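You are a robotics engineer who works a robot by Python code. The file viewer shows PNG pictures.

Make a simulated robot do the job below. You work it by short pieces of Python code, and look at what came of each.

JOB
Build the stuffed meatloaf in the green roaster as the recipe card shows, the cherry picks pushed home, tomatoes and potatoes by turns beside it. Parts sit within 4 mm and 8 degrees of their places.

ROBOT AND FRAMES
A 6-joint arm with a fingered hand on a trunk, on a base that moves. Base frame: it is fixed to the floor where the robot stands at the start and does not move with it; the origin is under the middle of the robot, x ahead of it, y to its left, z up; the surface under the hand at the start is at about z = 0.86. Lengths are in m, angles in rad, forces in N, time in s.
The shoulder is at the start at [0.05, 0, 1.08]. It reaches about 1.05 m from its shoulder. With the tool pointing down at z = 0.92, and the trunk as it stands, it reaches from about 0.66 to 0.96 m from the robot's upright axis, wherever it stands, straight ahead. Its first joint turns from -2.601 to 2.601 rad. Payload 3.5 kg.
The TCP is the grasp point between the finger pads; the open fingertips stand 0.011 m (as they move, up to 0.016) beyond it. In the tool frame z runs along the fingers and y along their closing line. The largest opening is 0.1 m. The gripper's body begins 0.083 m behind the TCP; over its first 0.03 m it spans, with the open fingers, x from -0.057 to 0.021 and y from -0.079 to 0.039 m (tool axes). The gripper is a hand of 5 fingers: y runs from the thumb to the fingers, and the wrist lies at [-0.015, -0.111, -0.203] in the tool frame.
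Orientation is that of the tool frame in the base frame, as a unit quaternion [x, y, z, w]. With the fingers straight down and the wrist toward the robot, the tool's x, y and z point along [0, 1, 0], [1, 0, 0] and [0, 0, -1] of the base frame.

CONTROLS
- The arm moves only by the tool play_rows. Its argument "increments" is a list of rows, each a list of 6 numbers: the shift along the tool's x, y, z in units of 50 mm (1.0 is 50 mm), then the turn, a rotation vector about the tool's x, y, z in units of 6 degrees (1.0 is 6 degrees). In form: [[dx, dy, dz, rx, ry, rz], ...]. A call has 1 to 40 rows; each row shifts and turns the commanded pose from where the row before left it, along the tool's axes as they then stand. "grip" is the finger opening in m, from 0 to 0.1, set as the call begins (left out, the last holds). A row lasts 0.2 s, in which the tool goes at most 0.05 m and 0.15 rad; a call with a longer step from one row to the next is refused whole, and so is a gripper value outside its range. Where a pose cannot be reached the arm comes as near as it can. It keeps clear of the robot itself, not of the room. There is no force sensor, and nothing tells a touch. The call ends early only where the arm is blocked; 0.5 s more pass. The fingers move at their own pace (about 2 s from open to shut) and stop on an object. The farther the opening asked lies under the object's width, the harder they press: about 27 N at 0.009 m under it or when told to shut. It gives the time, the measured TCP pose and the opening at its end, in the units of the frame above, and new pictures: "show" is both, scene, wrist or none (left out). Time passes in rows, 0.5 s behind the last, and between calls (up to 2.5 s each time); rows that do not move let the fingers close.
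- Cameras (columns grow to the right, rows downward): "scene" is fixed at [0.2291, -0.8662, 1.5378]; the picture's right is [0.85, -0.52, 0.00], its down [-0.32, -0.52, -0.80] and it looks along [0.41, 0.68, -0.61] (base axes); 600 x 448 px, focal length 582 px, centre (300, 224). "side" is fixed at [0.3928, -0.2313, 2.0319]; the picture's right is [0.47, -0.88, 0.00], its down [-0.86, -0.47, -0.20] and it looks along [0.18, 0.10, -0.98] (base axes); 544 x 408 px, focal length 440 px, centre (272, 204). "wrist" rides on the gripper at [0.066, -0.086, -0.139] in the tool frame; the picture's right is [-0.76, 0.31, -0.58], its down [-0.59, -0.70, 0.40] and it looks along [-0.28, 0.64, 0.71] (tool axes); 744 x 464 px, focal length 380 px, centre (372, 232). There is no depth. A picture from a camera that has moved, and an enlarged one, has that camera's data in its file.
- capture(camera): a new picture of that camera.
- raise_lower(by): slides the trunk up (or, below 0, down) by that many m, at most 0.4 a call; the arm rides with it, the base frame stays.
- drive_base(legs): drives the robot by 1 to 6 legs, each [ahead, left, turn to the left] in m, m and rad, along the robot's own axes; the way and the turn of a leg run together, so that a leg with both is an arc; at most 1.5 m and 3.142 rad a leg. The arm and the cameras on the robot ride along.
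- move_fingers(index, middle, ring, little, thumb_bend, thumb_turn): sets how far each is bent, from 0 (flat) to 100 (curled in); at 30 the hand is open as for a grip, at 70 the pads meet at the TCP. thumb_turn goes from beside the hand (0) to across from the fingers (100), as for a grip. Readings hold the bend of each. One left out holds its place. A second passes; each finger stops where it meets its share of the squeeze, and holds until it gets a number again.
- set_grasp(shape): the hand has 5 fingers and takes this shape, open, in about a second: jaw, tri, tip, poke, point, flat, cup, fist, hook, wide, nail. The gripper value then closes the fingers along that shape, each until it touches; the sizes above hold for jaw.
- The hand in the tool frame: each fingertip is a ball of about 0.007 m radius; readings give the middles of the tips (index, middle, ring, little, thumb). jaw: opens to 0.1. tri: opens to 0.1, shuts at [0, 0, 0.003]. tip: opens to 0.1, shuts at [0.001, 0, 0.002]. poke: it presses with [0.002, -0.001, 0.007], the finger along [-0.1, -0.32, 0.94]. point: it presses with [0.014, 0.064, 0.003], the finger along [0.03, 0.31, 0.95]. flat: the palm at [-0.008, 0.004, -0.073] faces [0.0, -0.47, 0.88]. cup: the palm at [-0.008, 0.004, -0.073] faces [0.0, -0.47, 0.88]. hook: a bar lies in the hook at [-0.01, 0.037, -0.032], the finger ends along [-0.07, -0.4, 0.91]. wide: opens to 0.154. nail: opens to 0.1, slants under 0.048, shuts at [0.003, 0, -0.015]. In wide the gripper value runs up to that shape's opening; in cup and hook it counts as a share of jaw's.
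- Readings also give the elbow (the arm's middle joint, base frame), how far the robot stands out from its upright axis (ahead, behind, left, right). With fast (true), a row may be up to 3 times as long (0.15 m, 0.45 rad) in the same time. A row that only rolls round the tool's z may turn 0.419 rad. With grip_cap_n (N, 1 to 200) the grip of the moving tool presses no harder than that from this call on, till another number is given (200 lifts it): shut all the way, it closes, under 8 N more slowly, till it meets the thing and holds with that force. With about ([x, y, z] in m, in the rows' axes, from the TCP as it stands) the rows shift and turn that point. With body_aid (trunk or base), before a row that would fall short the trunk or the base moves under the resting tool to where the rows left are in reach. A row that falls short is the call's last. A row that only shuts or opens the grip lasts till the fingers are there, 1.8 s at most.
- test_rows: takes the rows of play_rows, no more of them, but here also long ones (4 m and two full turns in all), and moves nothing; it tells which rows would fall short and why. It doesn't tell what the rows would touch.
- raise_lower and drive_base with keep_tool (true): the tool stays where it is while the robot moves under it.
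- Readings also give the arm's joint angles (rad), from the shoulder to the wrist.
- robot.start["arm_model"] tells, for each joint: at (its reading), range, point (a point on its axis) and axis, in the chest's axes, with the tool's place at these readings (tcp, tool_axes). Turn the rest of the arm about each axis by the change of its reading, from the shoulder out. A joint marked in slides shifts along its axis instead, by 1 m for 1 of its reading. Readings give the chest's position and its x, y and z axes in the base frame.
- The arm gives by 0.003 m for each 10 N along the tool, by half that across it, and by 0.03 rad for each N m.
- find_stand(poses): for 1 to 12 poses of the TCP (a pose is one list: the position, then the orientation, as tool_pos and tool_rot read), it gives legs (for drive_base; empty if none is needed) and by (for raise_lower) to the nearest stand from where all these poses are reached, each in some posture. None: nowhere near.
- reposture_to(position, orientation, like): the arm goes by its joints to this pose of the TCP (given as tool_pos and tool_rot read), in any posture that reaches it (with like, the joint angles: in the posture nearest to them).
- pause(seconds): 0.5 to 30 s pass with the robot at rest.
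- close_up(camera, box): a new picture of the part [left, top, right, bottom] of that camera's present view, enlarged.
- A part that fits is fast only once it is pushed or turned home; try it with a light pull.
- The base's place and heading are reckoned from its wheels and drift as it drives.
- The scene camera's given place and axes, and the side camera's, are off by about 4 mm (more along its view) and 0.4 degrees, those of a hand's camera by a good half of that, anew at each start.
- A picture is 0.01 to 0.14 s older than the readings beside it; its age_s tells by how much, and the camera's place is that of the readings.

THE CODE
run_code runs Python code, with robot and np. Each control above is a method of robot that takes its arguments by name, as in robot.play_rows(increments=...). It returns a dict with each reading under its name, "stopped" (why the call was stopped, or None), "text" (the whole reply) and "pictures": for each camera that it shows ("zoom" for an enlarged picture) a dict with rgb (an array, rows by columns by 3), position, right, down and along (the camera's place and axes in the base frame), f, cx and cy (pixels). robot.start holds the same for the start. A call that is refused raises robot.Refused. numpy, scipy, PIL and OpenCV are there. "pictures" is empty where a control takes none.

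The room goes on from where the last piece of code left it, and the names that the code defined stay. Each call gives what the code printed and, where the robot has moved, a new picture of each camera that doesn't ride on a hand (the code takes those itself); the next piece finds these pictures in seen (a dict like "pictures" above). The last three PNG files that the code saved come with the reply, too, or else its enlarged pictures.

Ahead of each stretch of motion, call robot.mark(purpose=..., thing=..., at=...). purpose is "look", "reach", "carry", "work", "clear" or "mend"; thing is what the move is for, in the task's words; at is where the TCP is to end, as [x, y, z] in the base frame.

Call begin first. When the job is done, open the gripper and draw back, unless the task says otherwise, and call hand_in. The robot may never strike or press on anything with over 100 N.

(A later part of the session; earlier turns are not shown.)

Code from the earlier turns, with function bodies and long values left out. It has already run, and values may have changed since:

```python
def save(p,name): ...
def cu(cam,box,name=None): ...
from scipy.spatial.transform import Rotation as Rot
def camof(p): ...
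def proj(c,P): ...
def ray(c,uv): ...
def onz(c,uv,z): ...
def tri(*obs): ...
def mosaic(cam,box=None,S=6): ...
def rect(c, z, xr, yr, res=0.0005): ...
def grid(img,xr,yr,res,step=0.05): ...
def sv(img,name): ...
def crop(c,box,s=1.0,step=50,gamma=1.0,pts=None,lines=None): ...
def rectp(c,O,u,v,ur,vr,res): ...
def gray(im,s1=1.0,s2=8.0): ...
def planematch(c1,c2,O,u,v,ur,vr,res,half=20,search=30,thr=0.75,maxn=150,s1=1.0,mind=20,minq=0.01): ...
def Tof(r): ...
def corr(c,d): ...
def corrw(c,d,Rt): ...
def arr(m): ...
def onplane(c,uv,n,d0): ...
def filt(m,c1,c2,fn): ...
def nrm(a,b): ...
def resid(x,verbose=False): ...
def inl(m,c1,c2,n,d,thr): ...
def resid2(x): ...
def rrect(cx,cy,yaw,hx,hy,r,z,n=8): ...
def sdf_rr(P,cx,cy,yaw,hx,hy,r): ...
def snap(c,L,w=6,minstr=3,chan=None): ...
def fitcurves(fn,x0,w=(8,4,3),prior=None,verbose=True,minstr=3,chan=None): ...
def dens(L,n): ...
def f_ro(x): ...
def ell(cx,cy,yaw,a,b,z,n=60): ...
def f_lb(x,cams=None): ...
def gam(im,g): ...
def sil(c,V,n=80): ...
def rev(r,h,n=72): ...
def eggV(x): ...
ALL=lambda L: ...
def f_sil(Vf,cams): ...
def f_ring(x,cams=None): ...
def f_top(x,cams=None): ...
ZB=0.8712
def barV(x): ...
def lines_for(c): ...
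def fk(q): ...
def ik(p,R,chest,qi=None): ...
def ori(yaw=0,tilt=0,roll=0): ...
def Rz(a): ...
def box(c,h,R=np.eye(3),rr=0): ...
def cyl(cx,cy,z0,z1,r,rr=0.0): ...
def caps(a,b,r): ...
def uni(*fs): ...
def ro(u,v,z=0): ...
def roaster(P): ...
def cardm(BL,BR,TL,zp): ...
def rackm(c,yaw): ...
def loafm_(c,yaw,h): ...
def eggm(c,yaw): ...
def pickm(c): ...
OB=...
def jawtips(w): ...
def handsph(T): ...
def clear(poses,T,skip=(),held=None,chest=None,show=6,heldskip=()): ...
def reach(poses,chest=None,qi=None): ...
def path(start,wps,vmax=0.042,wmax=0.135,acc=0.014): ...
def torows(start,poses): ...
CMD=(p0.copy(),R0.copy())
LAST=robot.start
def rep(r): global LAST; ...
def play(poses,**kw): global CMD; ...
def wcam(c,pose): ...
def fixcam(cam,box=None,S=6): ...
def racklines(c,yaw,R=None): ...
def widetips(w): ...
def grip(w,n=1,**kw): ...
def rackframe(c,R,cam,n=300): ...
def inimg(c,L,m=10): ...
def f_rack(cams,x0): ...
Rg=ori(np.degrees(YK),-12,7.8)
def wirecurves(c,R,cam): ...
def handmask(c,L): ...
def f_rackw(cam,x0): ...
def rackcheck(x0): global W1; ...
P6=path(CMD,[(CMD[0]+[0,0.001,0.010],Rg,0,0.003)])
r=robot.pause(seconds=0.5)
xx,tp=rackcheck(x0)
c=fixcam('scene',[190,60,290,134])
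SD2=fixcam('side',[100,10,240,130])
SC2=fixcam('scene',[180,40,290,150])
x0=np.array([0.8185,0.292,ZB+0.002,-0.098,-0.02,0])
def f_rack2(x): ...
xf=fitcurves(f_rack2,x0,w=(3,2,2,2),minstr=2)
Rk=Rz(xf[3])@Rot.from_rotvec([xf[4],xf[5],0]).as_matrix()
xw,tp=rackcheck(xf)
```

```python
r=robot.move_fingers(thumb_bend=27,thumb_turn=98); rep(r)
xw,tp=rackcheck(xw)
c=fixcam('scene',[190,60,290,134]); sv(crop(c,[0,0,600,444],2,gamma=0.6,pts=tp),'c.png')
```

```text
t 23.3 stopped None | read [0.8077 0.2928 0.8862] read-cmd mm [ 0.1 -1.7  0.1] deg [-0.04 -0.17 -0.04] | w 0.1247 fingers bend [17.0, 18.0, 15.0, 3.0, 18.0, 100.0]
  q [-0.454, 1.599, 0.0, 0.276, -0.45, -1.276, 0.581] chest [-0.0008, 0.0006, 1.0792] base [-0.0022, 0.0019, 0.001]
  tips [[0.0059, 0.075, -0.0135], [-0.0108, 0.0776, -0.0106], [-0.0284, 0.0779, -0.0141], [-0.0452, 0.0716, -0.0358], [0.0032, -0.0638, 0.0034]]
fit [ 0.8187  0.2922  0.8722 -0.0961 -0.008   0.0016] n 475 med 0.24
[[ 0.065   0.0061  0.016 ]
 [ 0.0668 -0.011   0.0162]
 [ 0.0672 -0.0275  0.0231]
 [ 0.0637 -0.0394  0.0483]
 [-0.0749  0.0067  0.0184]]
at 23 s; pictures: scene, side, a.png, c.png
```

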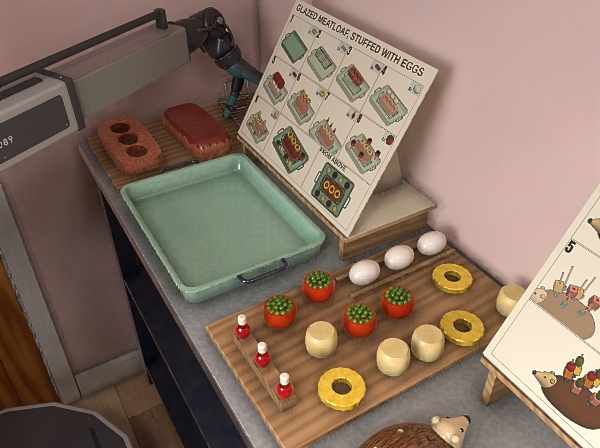

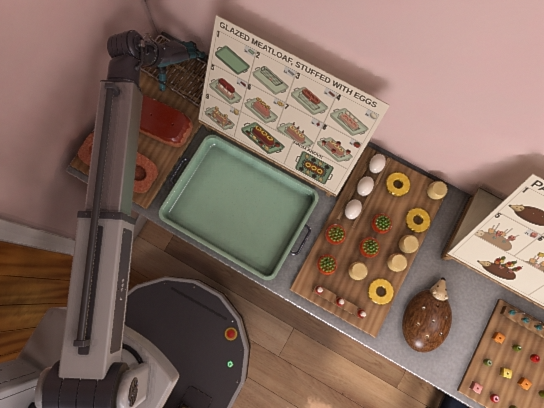

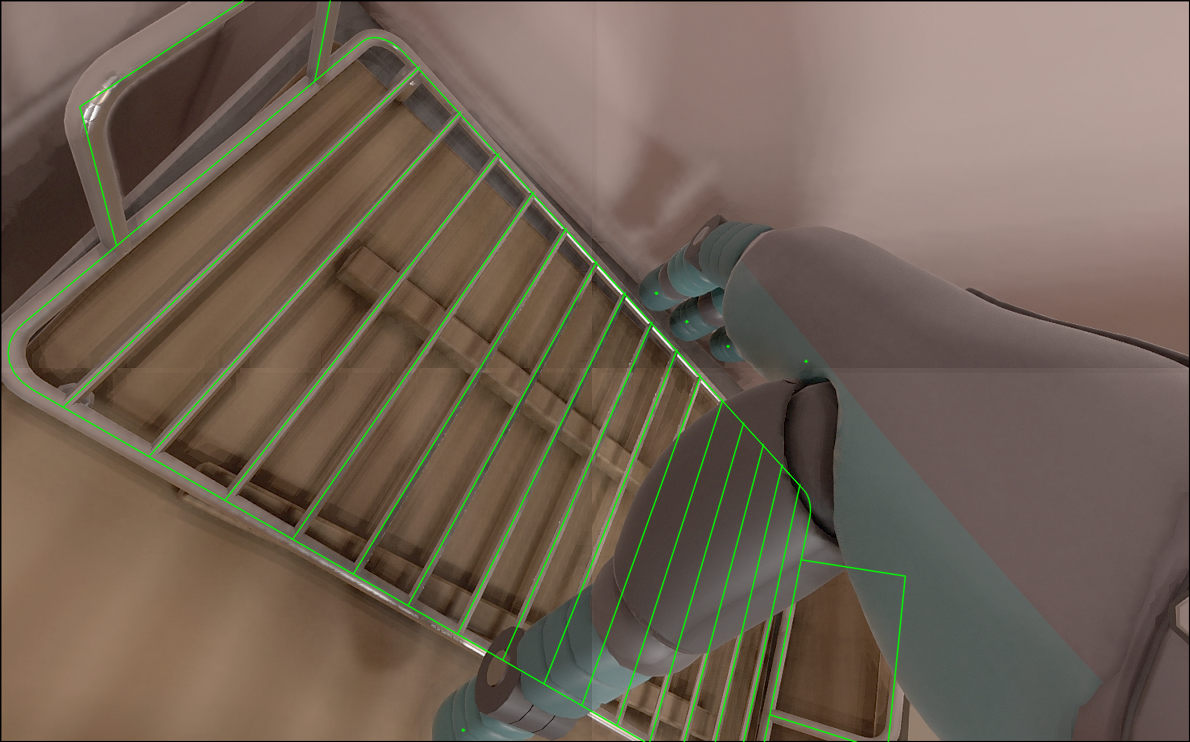

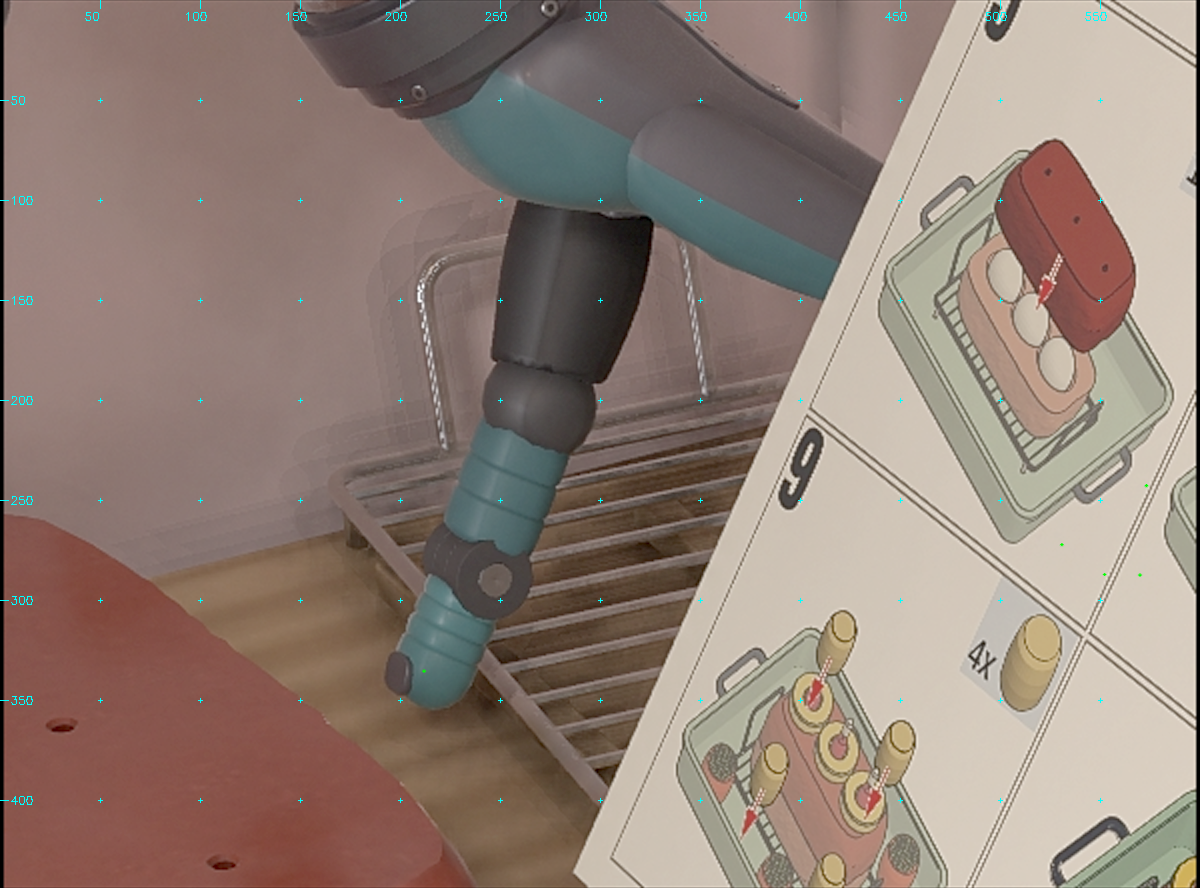

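```python
Rk=Rz(xw[3])@Rot.from_rotvec([xw[4],xw[5],0]).as_matrix()
Rg2=ori(np.degrees(xw[3]),-12,9.8)
T=np.array(LAST['fingertips']); Tc=T.copy(); Tc[4]=[0.002,-0.0565,0.0038]
rel=Tc@Rg2.T@Rk
off=np.array([0.0685-rel[0,0],0.0035-rel[4,1],0.0106-rel[4,2]]); print((rel+off).round(4),(T@Rg2.T@Rk+off)[4].round(4))
G3=xw[:3]+Rk@off; print(G3,CMD[0])
OB['rack']=rackm([xw[0],xw[1],ZB],xw[3])
P7=path(CMD,[(G3+[0.0005,0,0.007],Rg2,0.004,0.004),(G3,Rg2,0,0.004)]); print(len(P7),clear(P7,T))
r=play(P7,grip_cap_n=12)
xw,tp=rackcheck(xw)
Rk=Rz(xw[3])@Rot.from_rotvec([xw[4],xw[5],0]).as_matrix(); print('thumb-to-be',((CMD[0]+CMD[1]@Tc[4]-xw[:3])@Rk).round(4))
```

```text
[[ 0.0685  0.0063  0.0048]
 [ 0.0706 -0.0108  0.0049]
 [ 0.0714 -0.0273  0.0118]
 [ 0.0689 -0.0393  0.0371]
 [-0.064   0.0035  0.0106]] [-0.0712  0.005   0.012 ]
[0.81105326 0.29330881 0.8775309 ] [0.80758313 0.29454251 0.88613231]
5 rack -0.5 (ff@0); boardL 4.6 (ff@4); counter 10.4 (ff@4); wall 12.5 (mf@3); wallL 14.5 (cam@0); loafT 32.4 (th@0)
t 24.6 stopped None | read [0.8118 0.2923 0.879 ] read-cmd mm [ 0.7 -1.   1.5] deg [-0.21 -0.22  0.2 ] | w 0.1281 fingers bend [17.0, 18.0, 15.0, 3.0, 24.0, 96.0]
  q [-0.445, 1.592, 0.0, 0.284, -0.426, -1.285, 0.545] chest [-0.0007, 0.0006, 1.0792] base [-0.0022, 0.0019, 0.001]
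  tips [[0.0059, 0.075, -0.0135], [-0.0108, 0.0776, -0.0106], [-0.0284, 0.0779, -0.0141], [-0.0452, 0.0716, -0.0358], [0.0024, -0.067, 0.0009]]
fit [ 0.8176  0.2926  0.8717 -0.1009 -0.0028  0.0018] n 455 med 0.27
[[ 0.0696  0.0063  0.0053]
 [ 0.0718 -0.0107  0.0055]
 [ 0.0727 -0.0273  0.0124]
 [ 0.0702 -0.0391  0.0378]
 [-0.0728  0.0042  0.0155]]
thumb-to-be [-0.0629  0.0029  0.011 ]
at 25 s; pictures: scene, side, a.png
```

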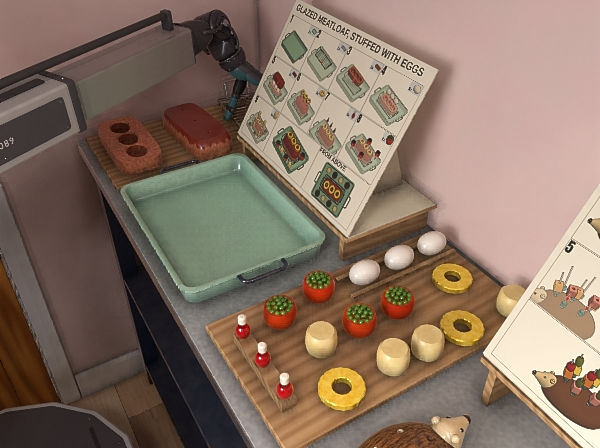

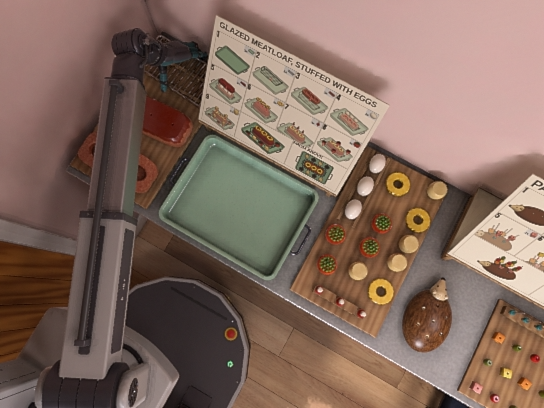

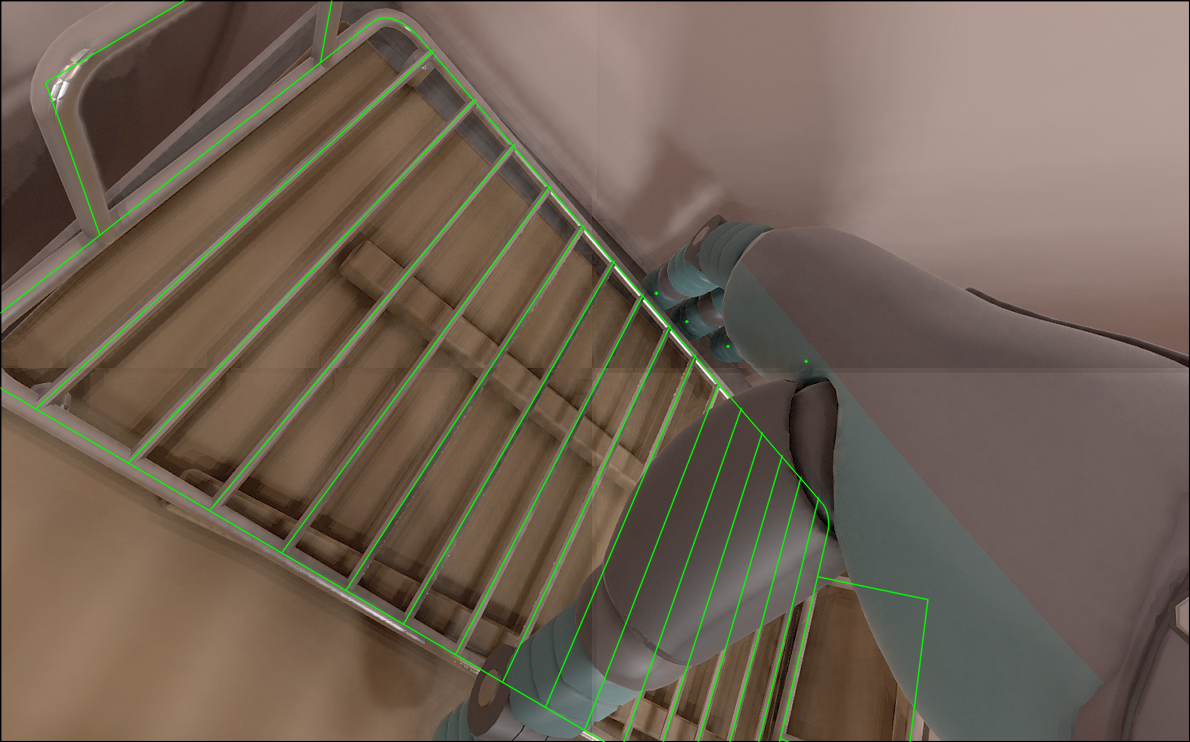

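```python
r=robot.move_fingers(thumb_bend=58,thumb_turn=98); rep(r)
xw,tp=rackcheck(xw)
c=fixcam('scene',[190,60,290,134]); sv(crop(c,[0,0,600,444],2,gamma=0.6,pts=tp),'c.png')
c=fixcam('side',[140,30,230,98]); sv(crop(c,[0,0,540,408],2.2,gamma=0.6,pts=tp),'b.png')
```

```text
t 25.9 stopped None | read [0.8119 0.2922 0.8794] read-cmd mm [ 0.8 -1.1  1.9] deg [-0.15 -0.31  0.12] | w 0.1218 fingers bend [17.0, 18.0, 15.0, 3.0, 17.0, 100.0]
  q [-0.445, 1.592, 0.0, 0.284, -0.426, -1.286, 0.545] chest [-0.0007, 0.0005, 1.0792] base [-0.0022, 0.0019, 0.001]
  tips [[0.005, 0.0763, -0.0144], [-0.0108, 0.0776, -0.0106], [-0.0284, 0.0779, -0.0141], [-0.0452, 0.0716, -0.0358], [0.0001, -0.0604, 0.0044]]
fit [ 0.8169  0.2922  0.8735 -0.1117 -0.0244 -0.0241] n 343 med 0.5
[[ 0.0717  0.0068  0.0026]
 [ 0.0725 -0.0095  0.0016]
 [ 0.0738 -0.0261  0.0081]
 [ 0.0721 -0.0386  0.0333]
 [-0.066   0.0006  0.0114]]
at 26 s; pictures: scene, side, a.png, c.png, b.png
```

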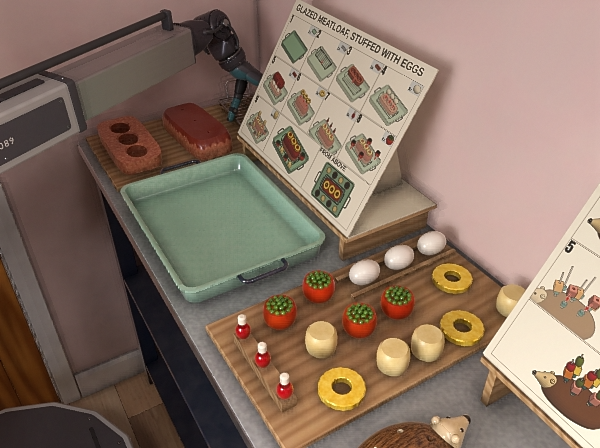

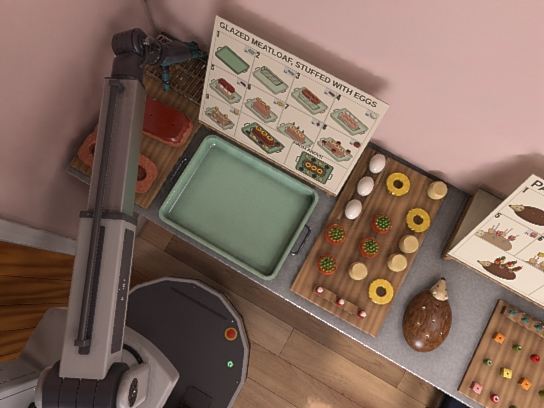

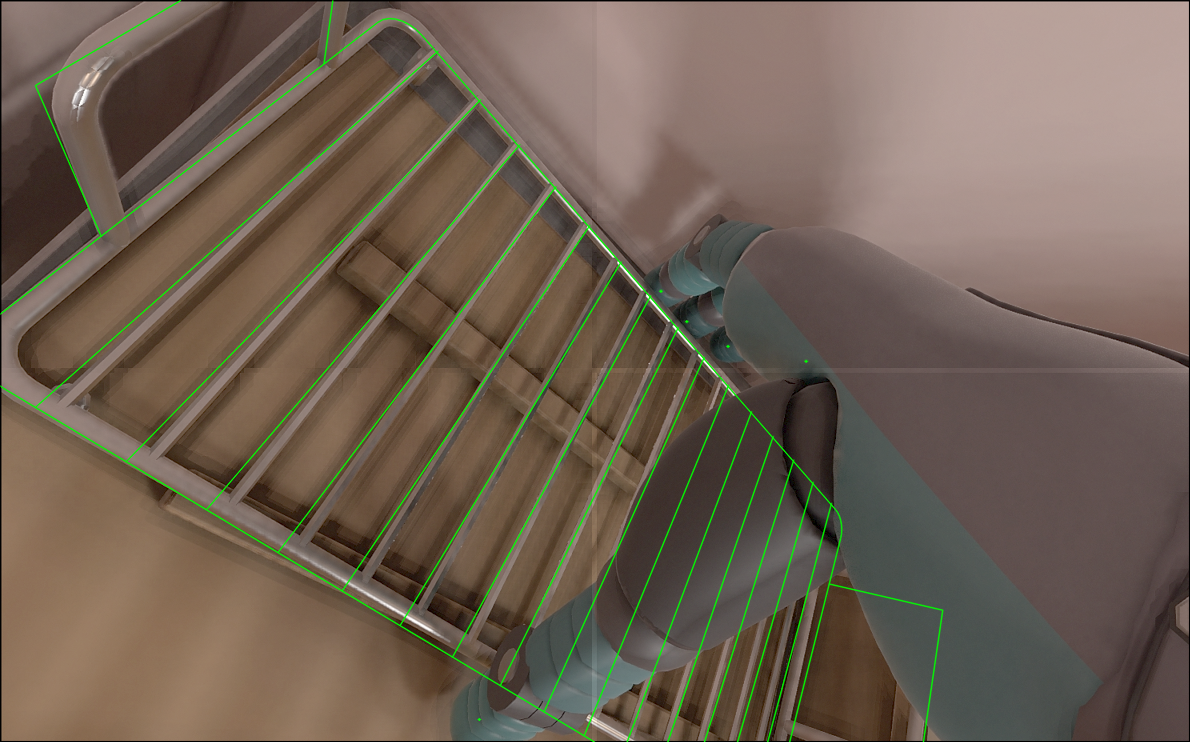

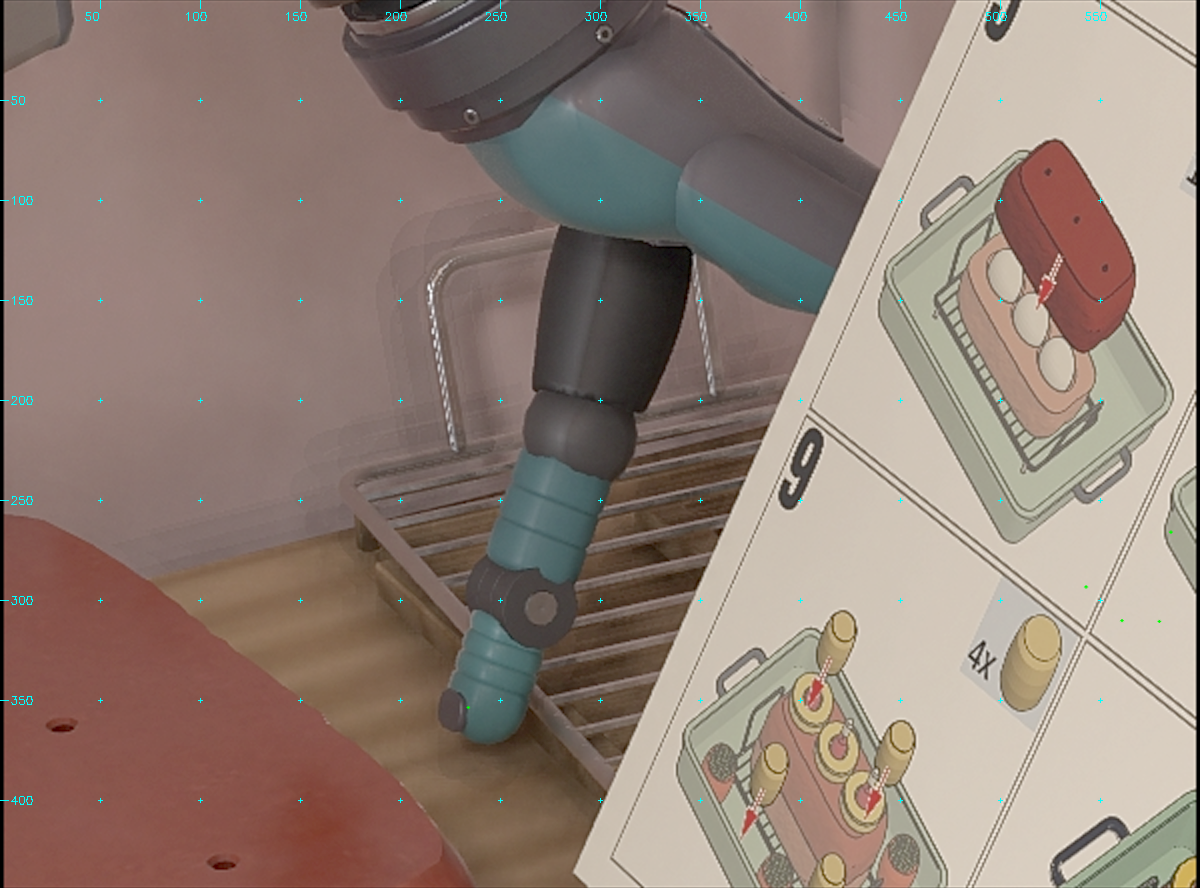

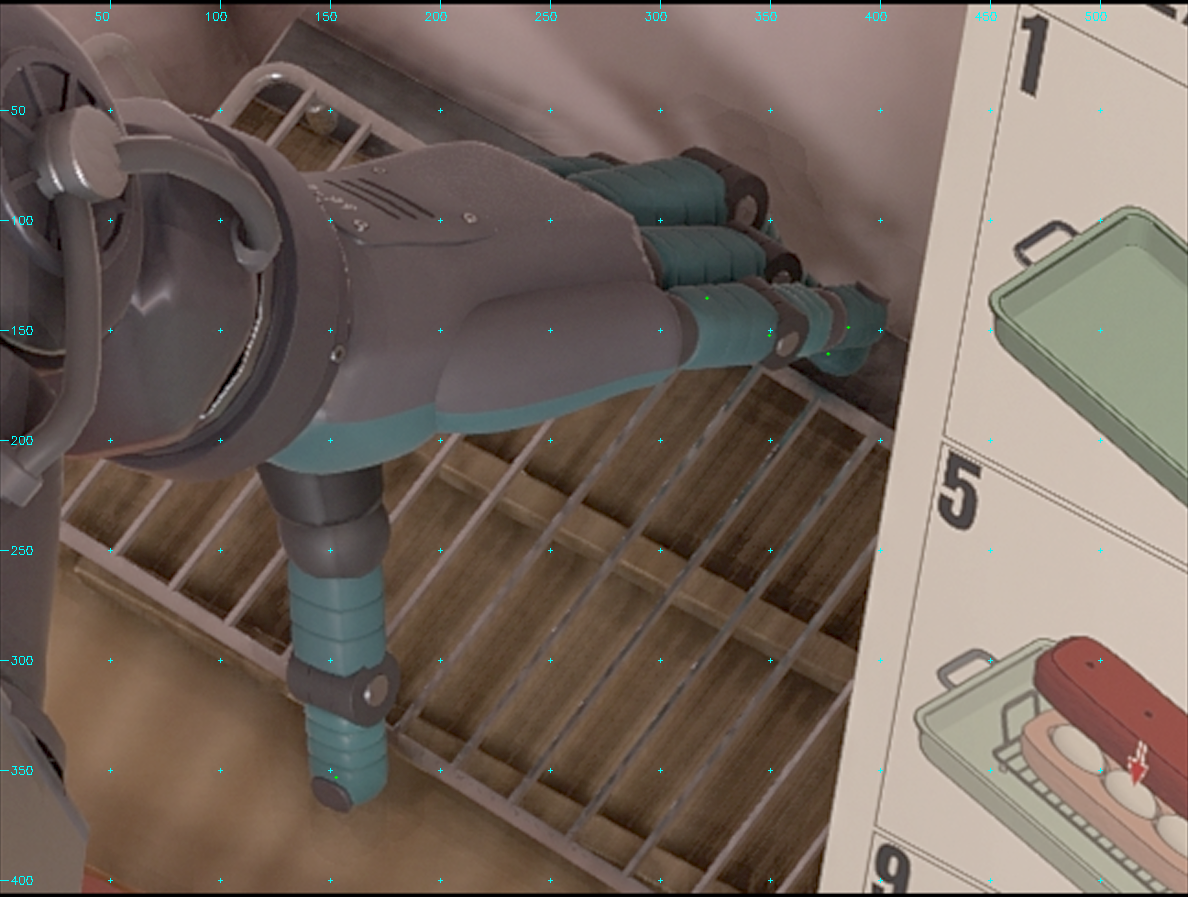

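```python
x0=np.array([0.8215,0.2915,0.8717,-0.095,-0.003,0.002]); xw,tp=rackcheck(x0)
P8=path(CMD,[(CMD[0]+[0,0.001,0.008],Rg2,0,0.0025)])
r=play(P8)
c=fixcam('scene',[190,60,290,134]); sv(crop(c,[0,0,600,444],2,gamma=0.6),'c.png')
x1=xw.copy(); x1[2]+=0.008
for x0 in (xw,x1): xt,tp=rackcheck(x0)
```

```text
fit [ 0.8211  0.2911  0.8713 -0.0859 -0.0054  0.0089] n 430 med 0.44
[[ 0.0674  0.0057  0.007 ]
 [ 0.0679 -0.0106  0.0063]
 [ 0.0685 -0.0272  0.0132]
 [ 0.0657 -0.039   0.0386]
 [-0.0706  0.0032  0.0114]]
t 27.0 stopped None | read [0.8105 0.2942 0.8858] read-cmd mm [-0.6 -0.1  0.3] deg [-0.13 -0.31  0.2 ] | w 0.1206 fingers bend [17.0, 18.0, 15.0, 3.0, 16.0, 100.0]
  q [-0.449, 1.602, 0.0, 0.284, -0.426, -1.295, 0.545] chest [-0.0008, 0.0006, 1.0792] base [-0.0022, 0.0019, 0.001]
  tips [[0.0064, 0.0754, -0.0138], [-0.0108, 0.0776, -0.0106], [-0.0284, 0.0779, -0.0141], [-0.0452, 0.0716, -0.0358], [-0.0027, -0.0594, 0.004]]
fit [ 0.8212  0.2901  0.8719 -0.0854 -0.0029  0.0027] n 478 med 0.26
[[ 0.0662  0.0089  0.0133]
 [ 0.0677 -0.0086  0.0134]
 [ 0.0684 -0.0252  0.0203]
 [ 0.0657 -0.037   0.0457]
 [-0.0697  0.0026  0.0201]]
fit [ 0.8211  0.2913  0.8768 -0.0842  0.0034 -0.0124] n 342 med 0.47
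[[ 0.0665  0.0077  0.0072]
 [ 0.068  -0.0098  0.0074]
 [ 0.0687 -0.0263  0.0144]
 [ 0.0664 -0.038   0.04  ]
 [-0.0693  0.0016  0.0161]]
at 27 s; pictures: scene, side, c.png, a.png
```

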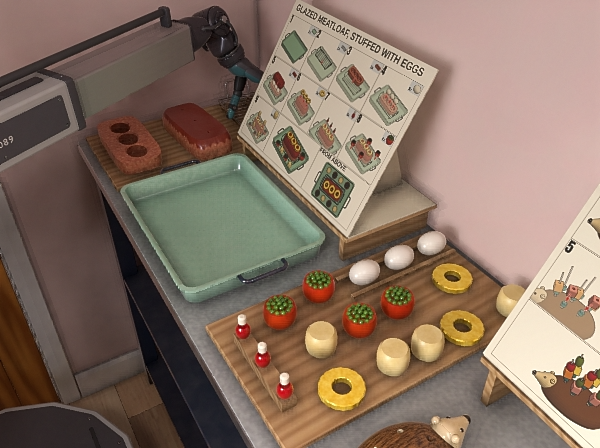

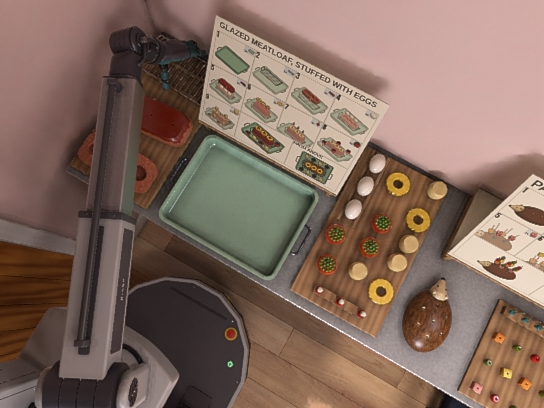

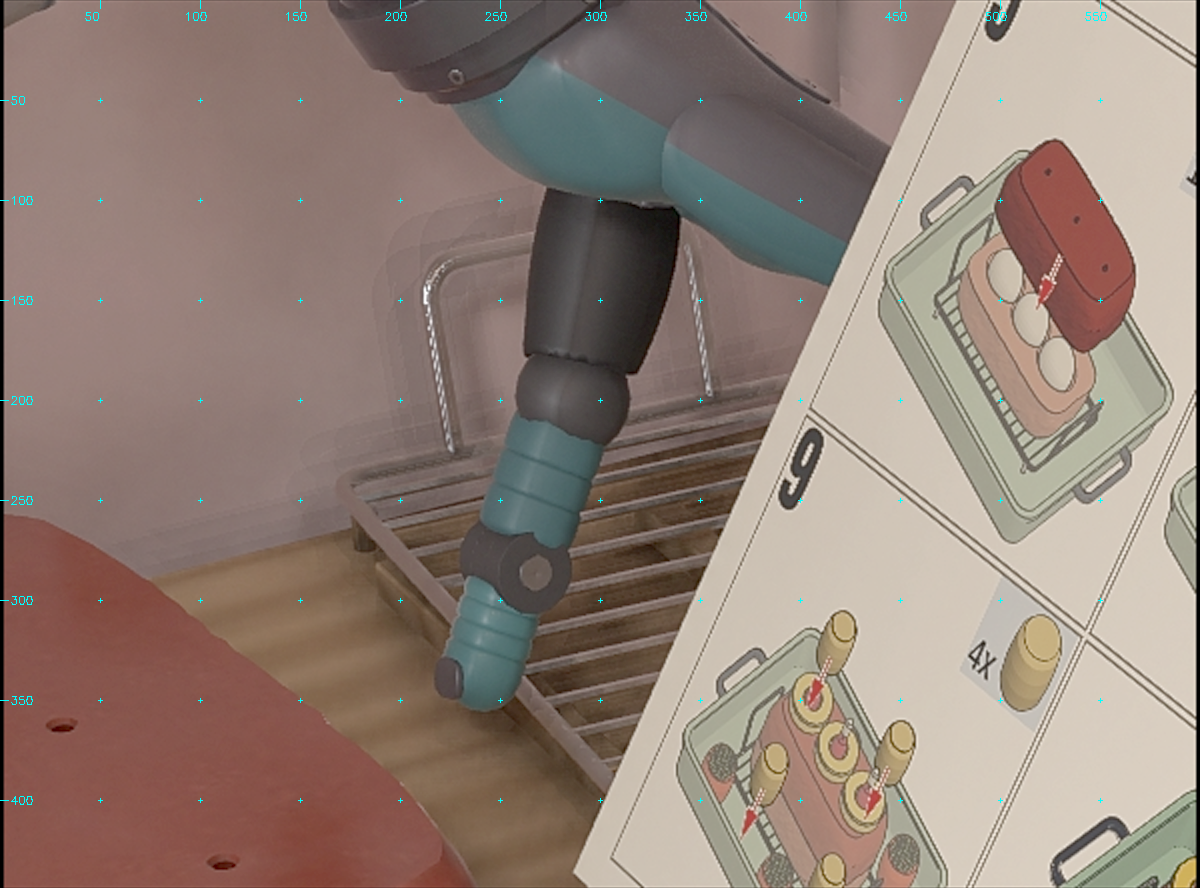

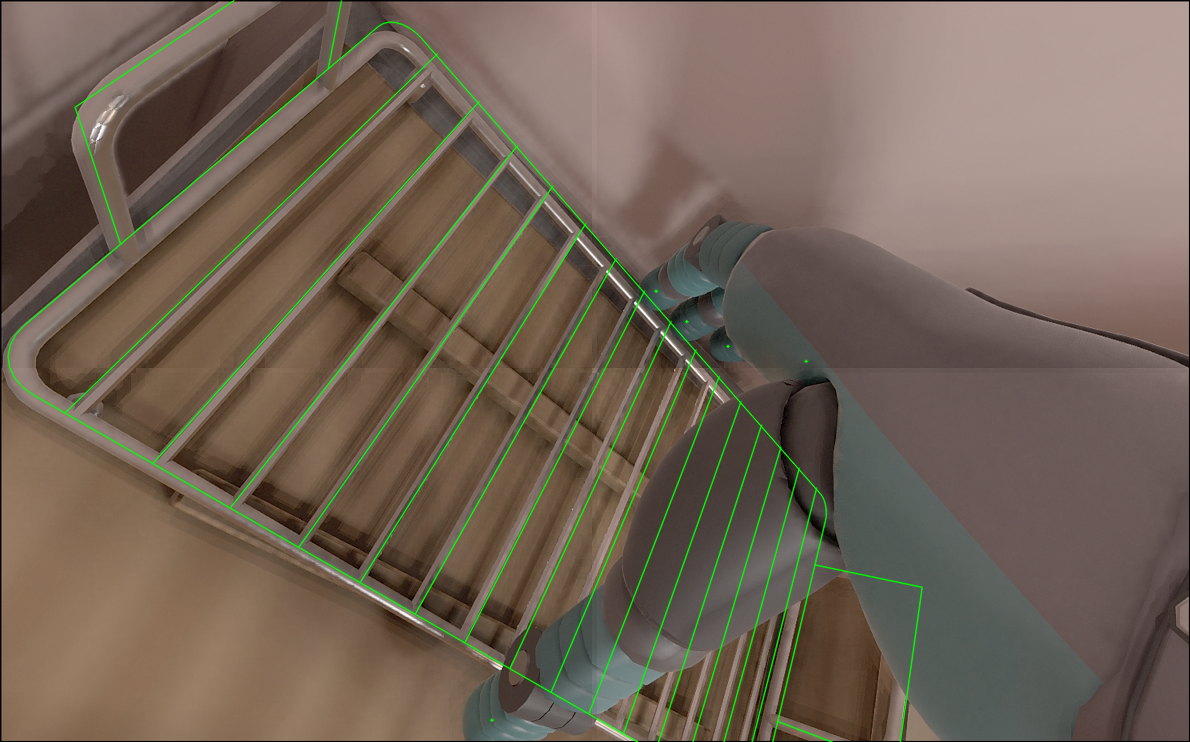

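```python
r=robot.move_fingers(thumb_bend=40,thumb_turn=98); rep(r); print(r['text'])
xt,tp=rackcheck(np.array([0.8212,0.2901,0.8719,-0.0854,-0.0029,0.0027]))
c=fixcam('scene',[190,60,290,134]); sv(crop(c,[0,0,600,444],2,gamma=0.6),'c.png')
```

```text
t 28.3 stopped None | read [0.8106 0.2941 0.8856] read-cmd mm [-0.5 -0.2  0.1] deg [-0.13 -0.31  0.2 ] | w 0.1247 fingers bend [17.0, 18.0, 15.0, 3.0, 22.0, 98.0]
  q [-0.447, 1.602, 0.0, 0.284, -0.426, -1.295, 0.543] chest [-0.0007, 0.0006, 1.0792] base [-0.0022, 0.0019, 0.001]
  tips [[0.0064, 0.0754, -0.0138], [-0.0108, 0.0776, -0.0106], [-0.0284, 0.0779, -0.0141], [-0.0452, 0.0716, -0.0358], [0.0012, -0.0633, 0.0028]]
t: 28.3
tool_pos: [0.8106, 0.2941, 0.8856]
tool_rot: [0.739, 0.661, -0.133, 0.01]
grip_width: 0.1247
shape: fingers
bend: [17.0, 18.0, 15.0, 3.0, 22.0, 98.0]
fingertips: [[0.0064, 0.0754, -0.0138], [-0.0108, 0.0776, -0.0106], [-0.0284, 0.0779, -0.0141], [-0.0452, 0.0716, -0.0358], [0.0012, -0.0633, 0.0028]]
joint angles: [-0.447, 1.602, 0.0, 0.284, -0.426, -1.295, 0.543]
elbow: [0.6488, 0.287, 1.1022]
trunk travel left (down, up): [-0.575, 0.135]
robot x, y, heading: [-0.0022, 0.0019, 0.001]
stands out: [0.903, 0.31, 0.419, 0.31]
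chest position: [-0.0007, 0.0006, 1.0792]
chest axes: [[1.0, 0.0, 0.0003], [0.0, 1.0, -0.0014], [-0.0003, 0.0014, 1.0]]
fit [ 0.8211  0.2902  0.872  -0.0855 -0.0031  0.0024] n 471 med 0.25
[[ 0.0664  0.0088  0.0131]
 [ 0.0678 -0.0088  0.0132]
 [ 0.0685 -0.0253  0.0201]
 [ 0.0658 -0.0371  0.0456]
 [-0.0732  0.0067  0.021 ]]
at 28 s; pictures: scene, side, a.png, c.png
```

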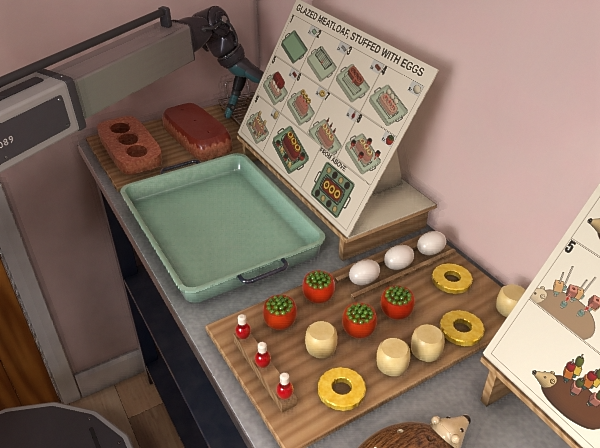

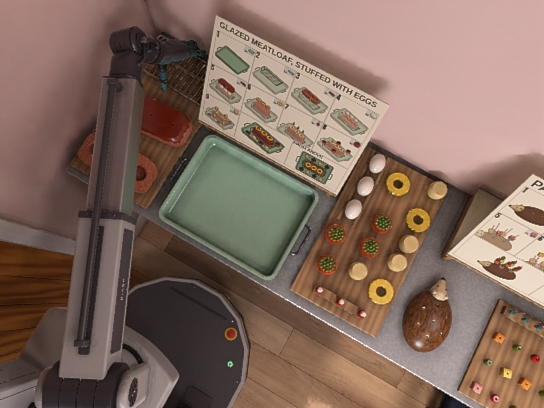

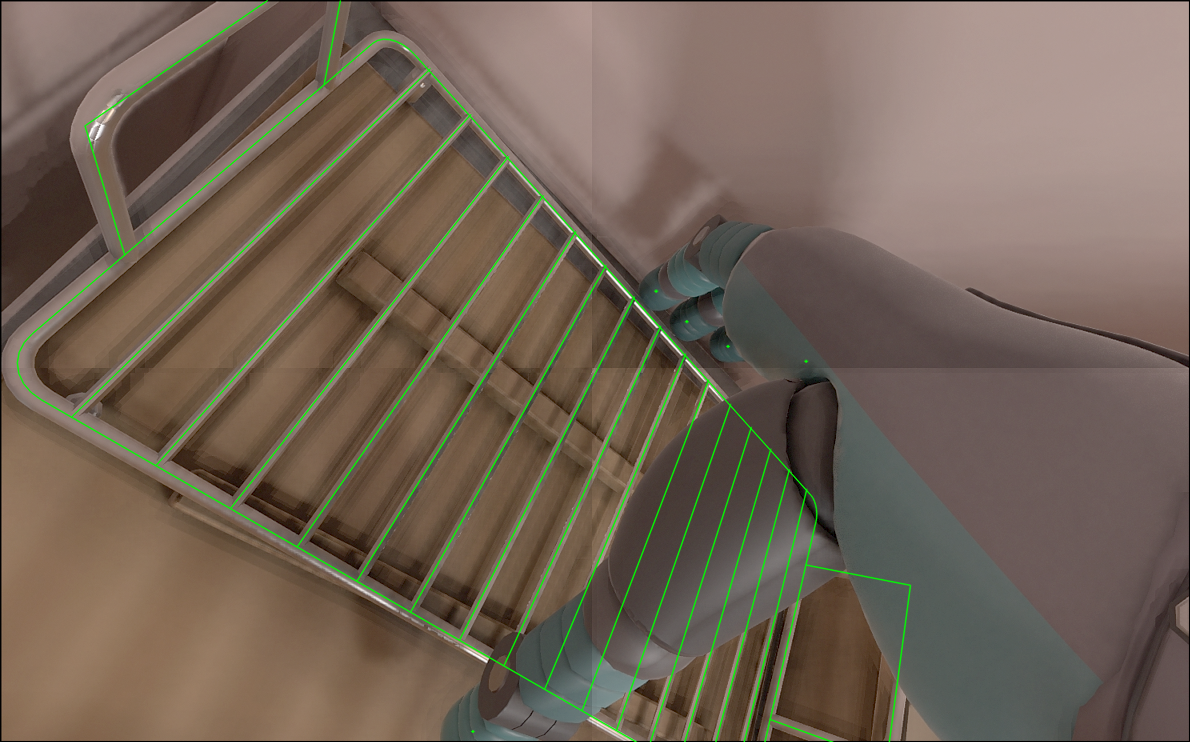

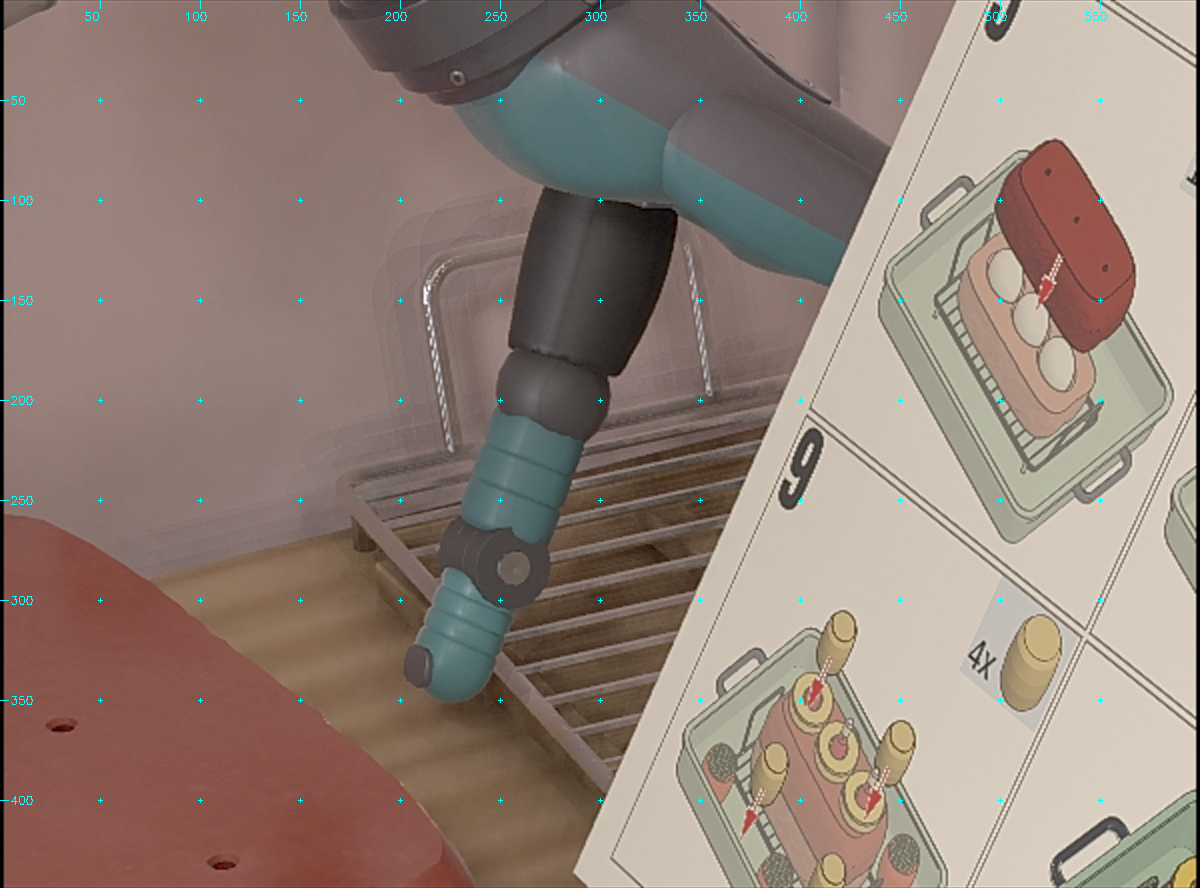

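```python
xw=xt.copy(); Rk=Rz(xw[3])@Rot.from_rotvec([xw[4],xw[5],0]).as_matrix()
Rg3=ori(np.degrees(xw[3]),-12,8.3)
Tc=np.array([[0.0062,0.0757,-0.0142],[-0.0108,0.0776,-0.0106],[-0.0284,0.0779,-0.0141],[-0.0452,0.0716,-0.0358],[0.0,-0.0595,0.0027]])
rel=Tc@Rg3.T@Rk
off=np.array([0.0675-rel[0,0],0.002-rel[4,1],0.0098-rel[4,2]]); print((rel+off).round(4))
G4=xw[:3]+Rk@off; print(G4,CMD[0])
OB['rack']=rackm([xw[0],xw[1],ZB],xw[3])
n=5; s=np.linspace(0,1,n+1)[1:]; s=s*s*(3-2*s); rv=Rot.from_matrix(Rg3@CMD[1].T).as_rotvec()
P9=[(CMD[0]+(G4-CMD[0])*t,Rot.from_rotvec(rv*t).as_matrix()@CMD[1]) for t in s]
print(clear(P9,widetips(0.141)))
try:
    r=play(P9,grip=0.141)
    xw,tp=rackcheck(xw)
    Rk=Rz(xw[3])@Rot.from_rotvec([xw[4],xw[5],0]).as_matrix(); print('thumb-to-be',((CMD[0]+CMD[1]@Tc[4]-xw[:3])@Rk).round(4))
except robot.Refused as e: print('refused',e)
```

```text
[[ 0.0675  0.0075  0.0061]
 [ 0.0689 -0.0099  0.0059]
 [ 0.0696 -0.0265  0.0128]
 [ 0.0665 -0.0383  0.0381]
 [-0.0687  0.002   0.0098]]
[0.81172512 0.29179045 0.87616724] [0.81105326 0.29430881 0.8855309 ]
rack -2.6 (mf@0); boardL 2.9 (mf@4); counter 9.9 (mf@4); wall 13.3 (ff@4); wallL 15.5 (cam@0); loafT 21.7 (th@4)
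t 29.7 stopped None | read [0.8115 0.2908 0.8769] read-cmd mm [-0.2 -1.   0.7] deg [-0.27  0.15 -0.27] | w 0.1394 wide bend [16.0, 18.0, 15.0, 4.0, 0.0, 100.0]
  q [-0.447, 1.588, 0.0, 0.279, -0.438, -1.264, 0.548] chest [-0.0007, 0.0006, 1.0792] base [-0.0022, 0.0019, 0.001]
  tips [[0.0054, 0.0764, -0.0138], [-0.0108, 0.0776, -0.0106], [-0.0279, 0.0773, -0.0126], [-0.0452, 0.0716, -0.0358], [-0.0005, -0.0782, -0.0097]]
fit [ 0.8208  0.2901  0.8717 -0.0784  0.0002 -0.0027] n 462 med 0.26
[[ 0.0685  0.0063  0.0057]
 [ 0.0691 -0.0103  0.0058]
 [ 0.069  -0.0266  0.0113]
 [ 0.0667 -0.0385  0.0382]
 [-0.0851  0.0054  0.0252]]
thumb-to-be [-0.0684  0.0027  0.0104]
at 30 s; pictures: scene, side, a.png
```

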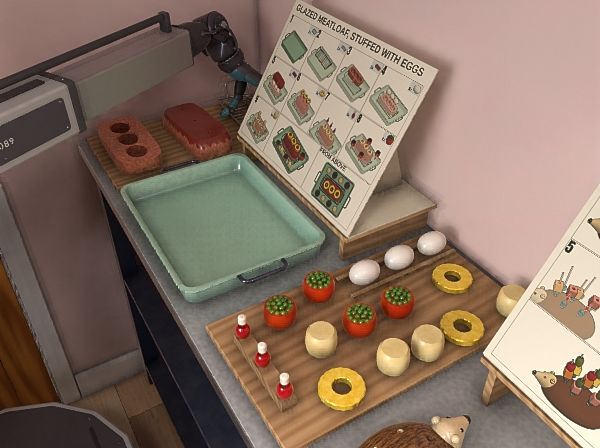

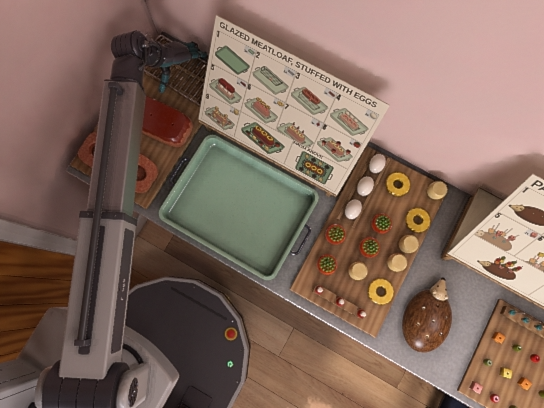

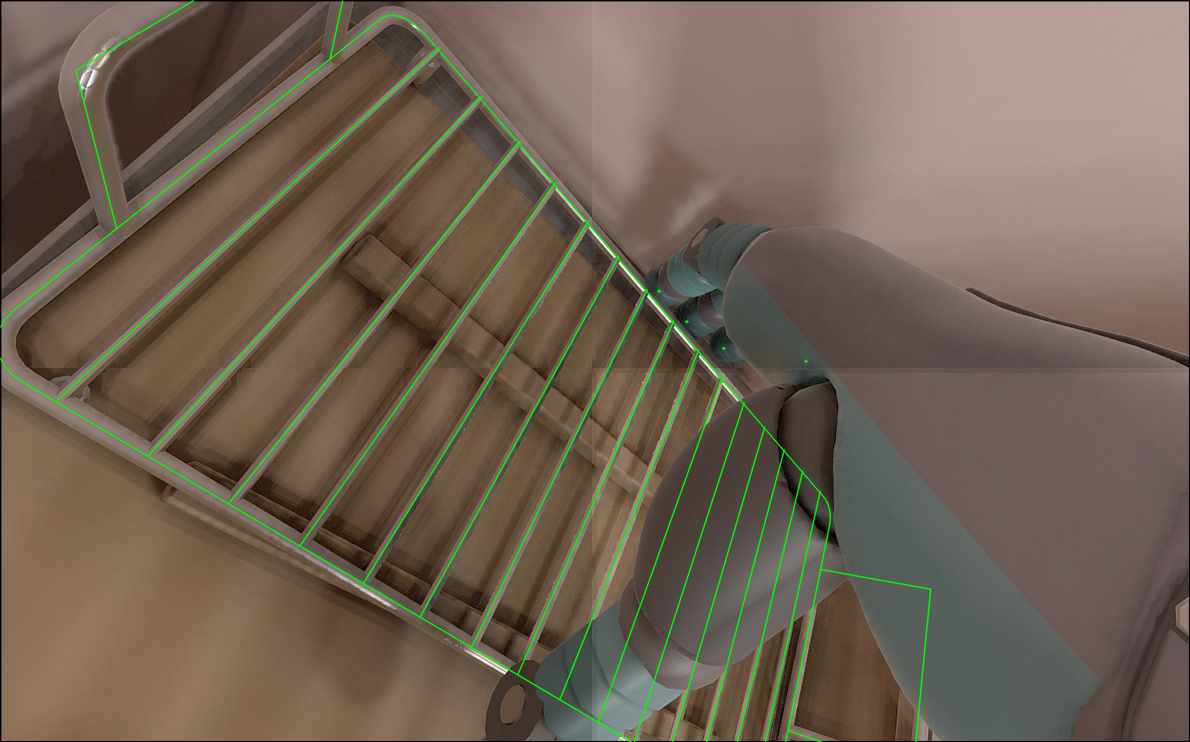

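```python
r=grip(0.10,n=4,grip_cap_n=12)
xw,tp=rackcheck(xw)
c=fixcam('scene',[190,60,290,134]); sv(crop(c,[0,0,600,444],2,gamma=0.6),'c.png')
```

```text
t 31.6 stopped None | read [0.8142 0.2928 0.8814] read-cmd mm [2.5 1.  5.2] deg [-0.14 -0.82 -0.1 ] | w 0.1221 wide bend [23.0, 23.0, 24.0, 24.0, 1.0, 100.0]
  q [-0.449, 1.59, 0.0, 0.279, -0.445, -1.251, 0.55] chest [-0.0013, 0.0003, 1.0793] base [-0.0022, 0.0019, 0.001]
  tips [[0.0058, 0.0682, -0.0084], [-0.0112, 0.0696, -0.0021], [-0.0278, 0.0676, -0.0049], [-0.0426, 0.0589, -0.0247], [-0.0008, -0.0659, -0.0014]]
fit [ 0.8213  0.2896  0.8732 -0.0842 -0.0622 -0.0328] n 274 med 0.71
[[ 0.059   0.0067 -0.0013]
 [ 0.0593 -0.0111 -0.0052]
 [ 0.0579 -0.0271  0.0003]
 [ 0.0529 -0.0386  0.0233]
 [-0.0742  0.002   0.0164]]
at 32 s; pictures: scene, side, a.png, c.png
```

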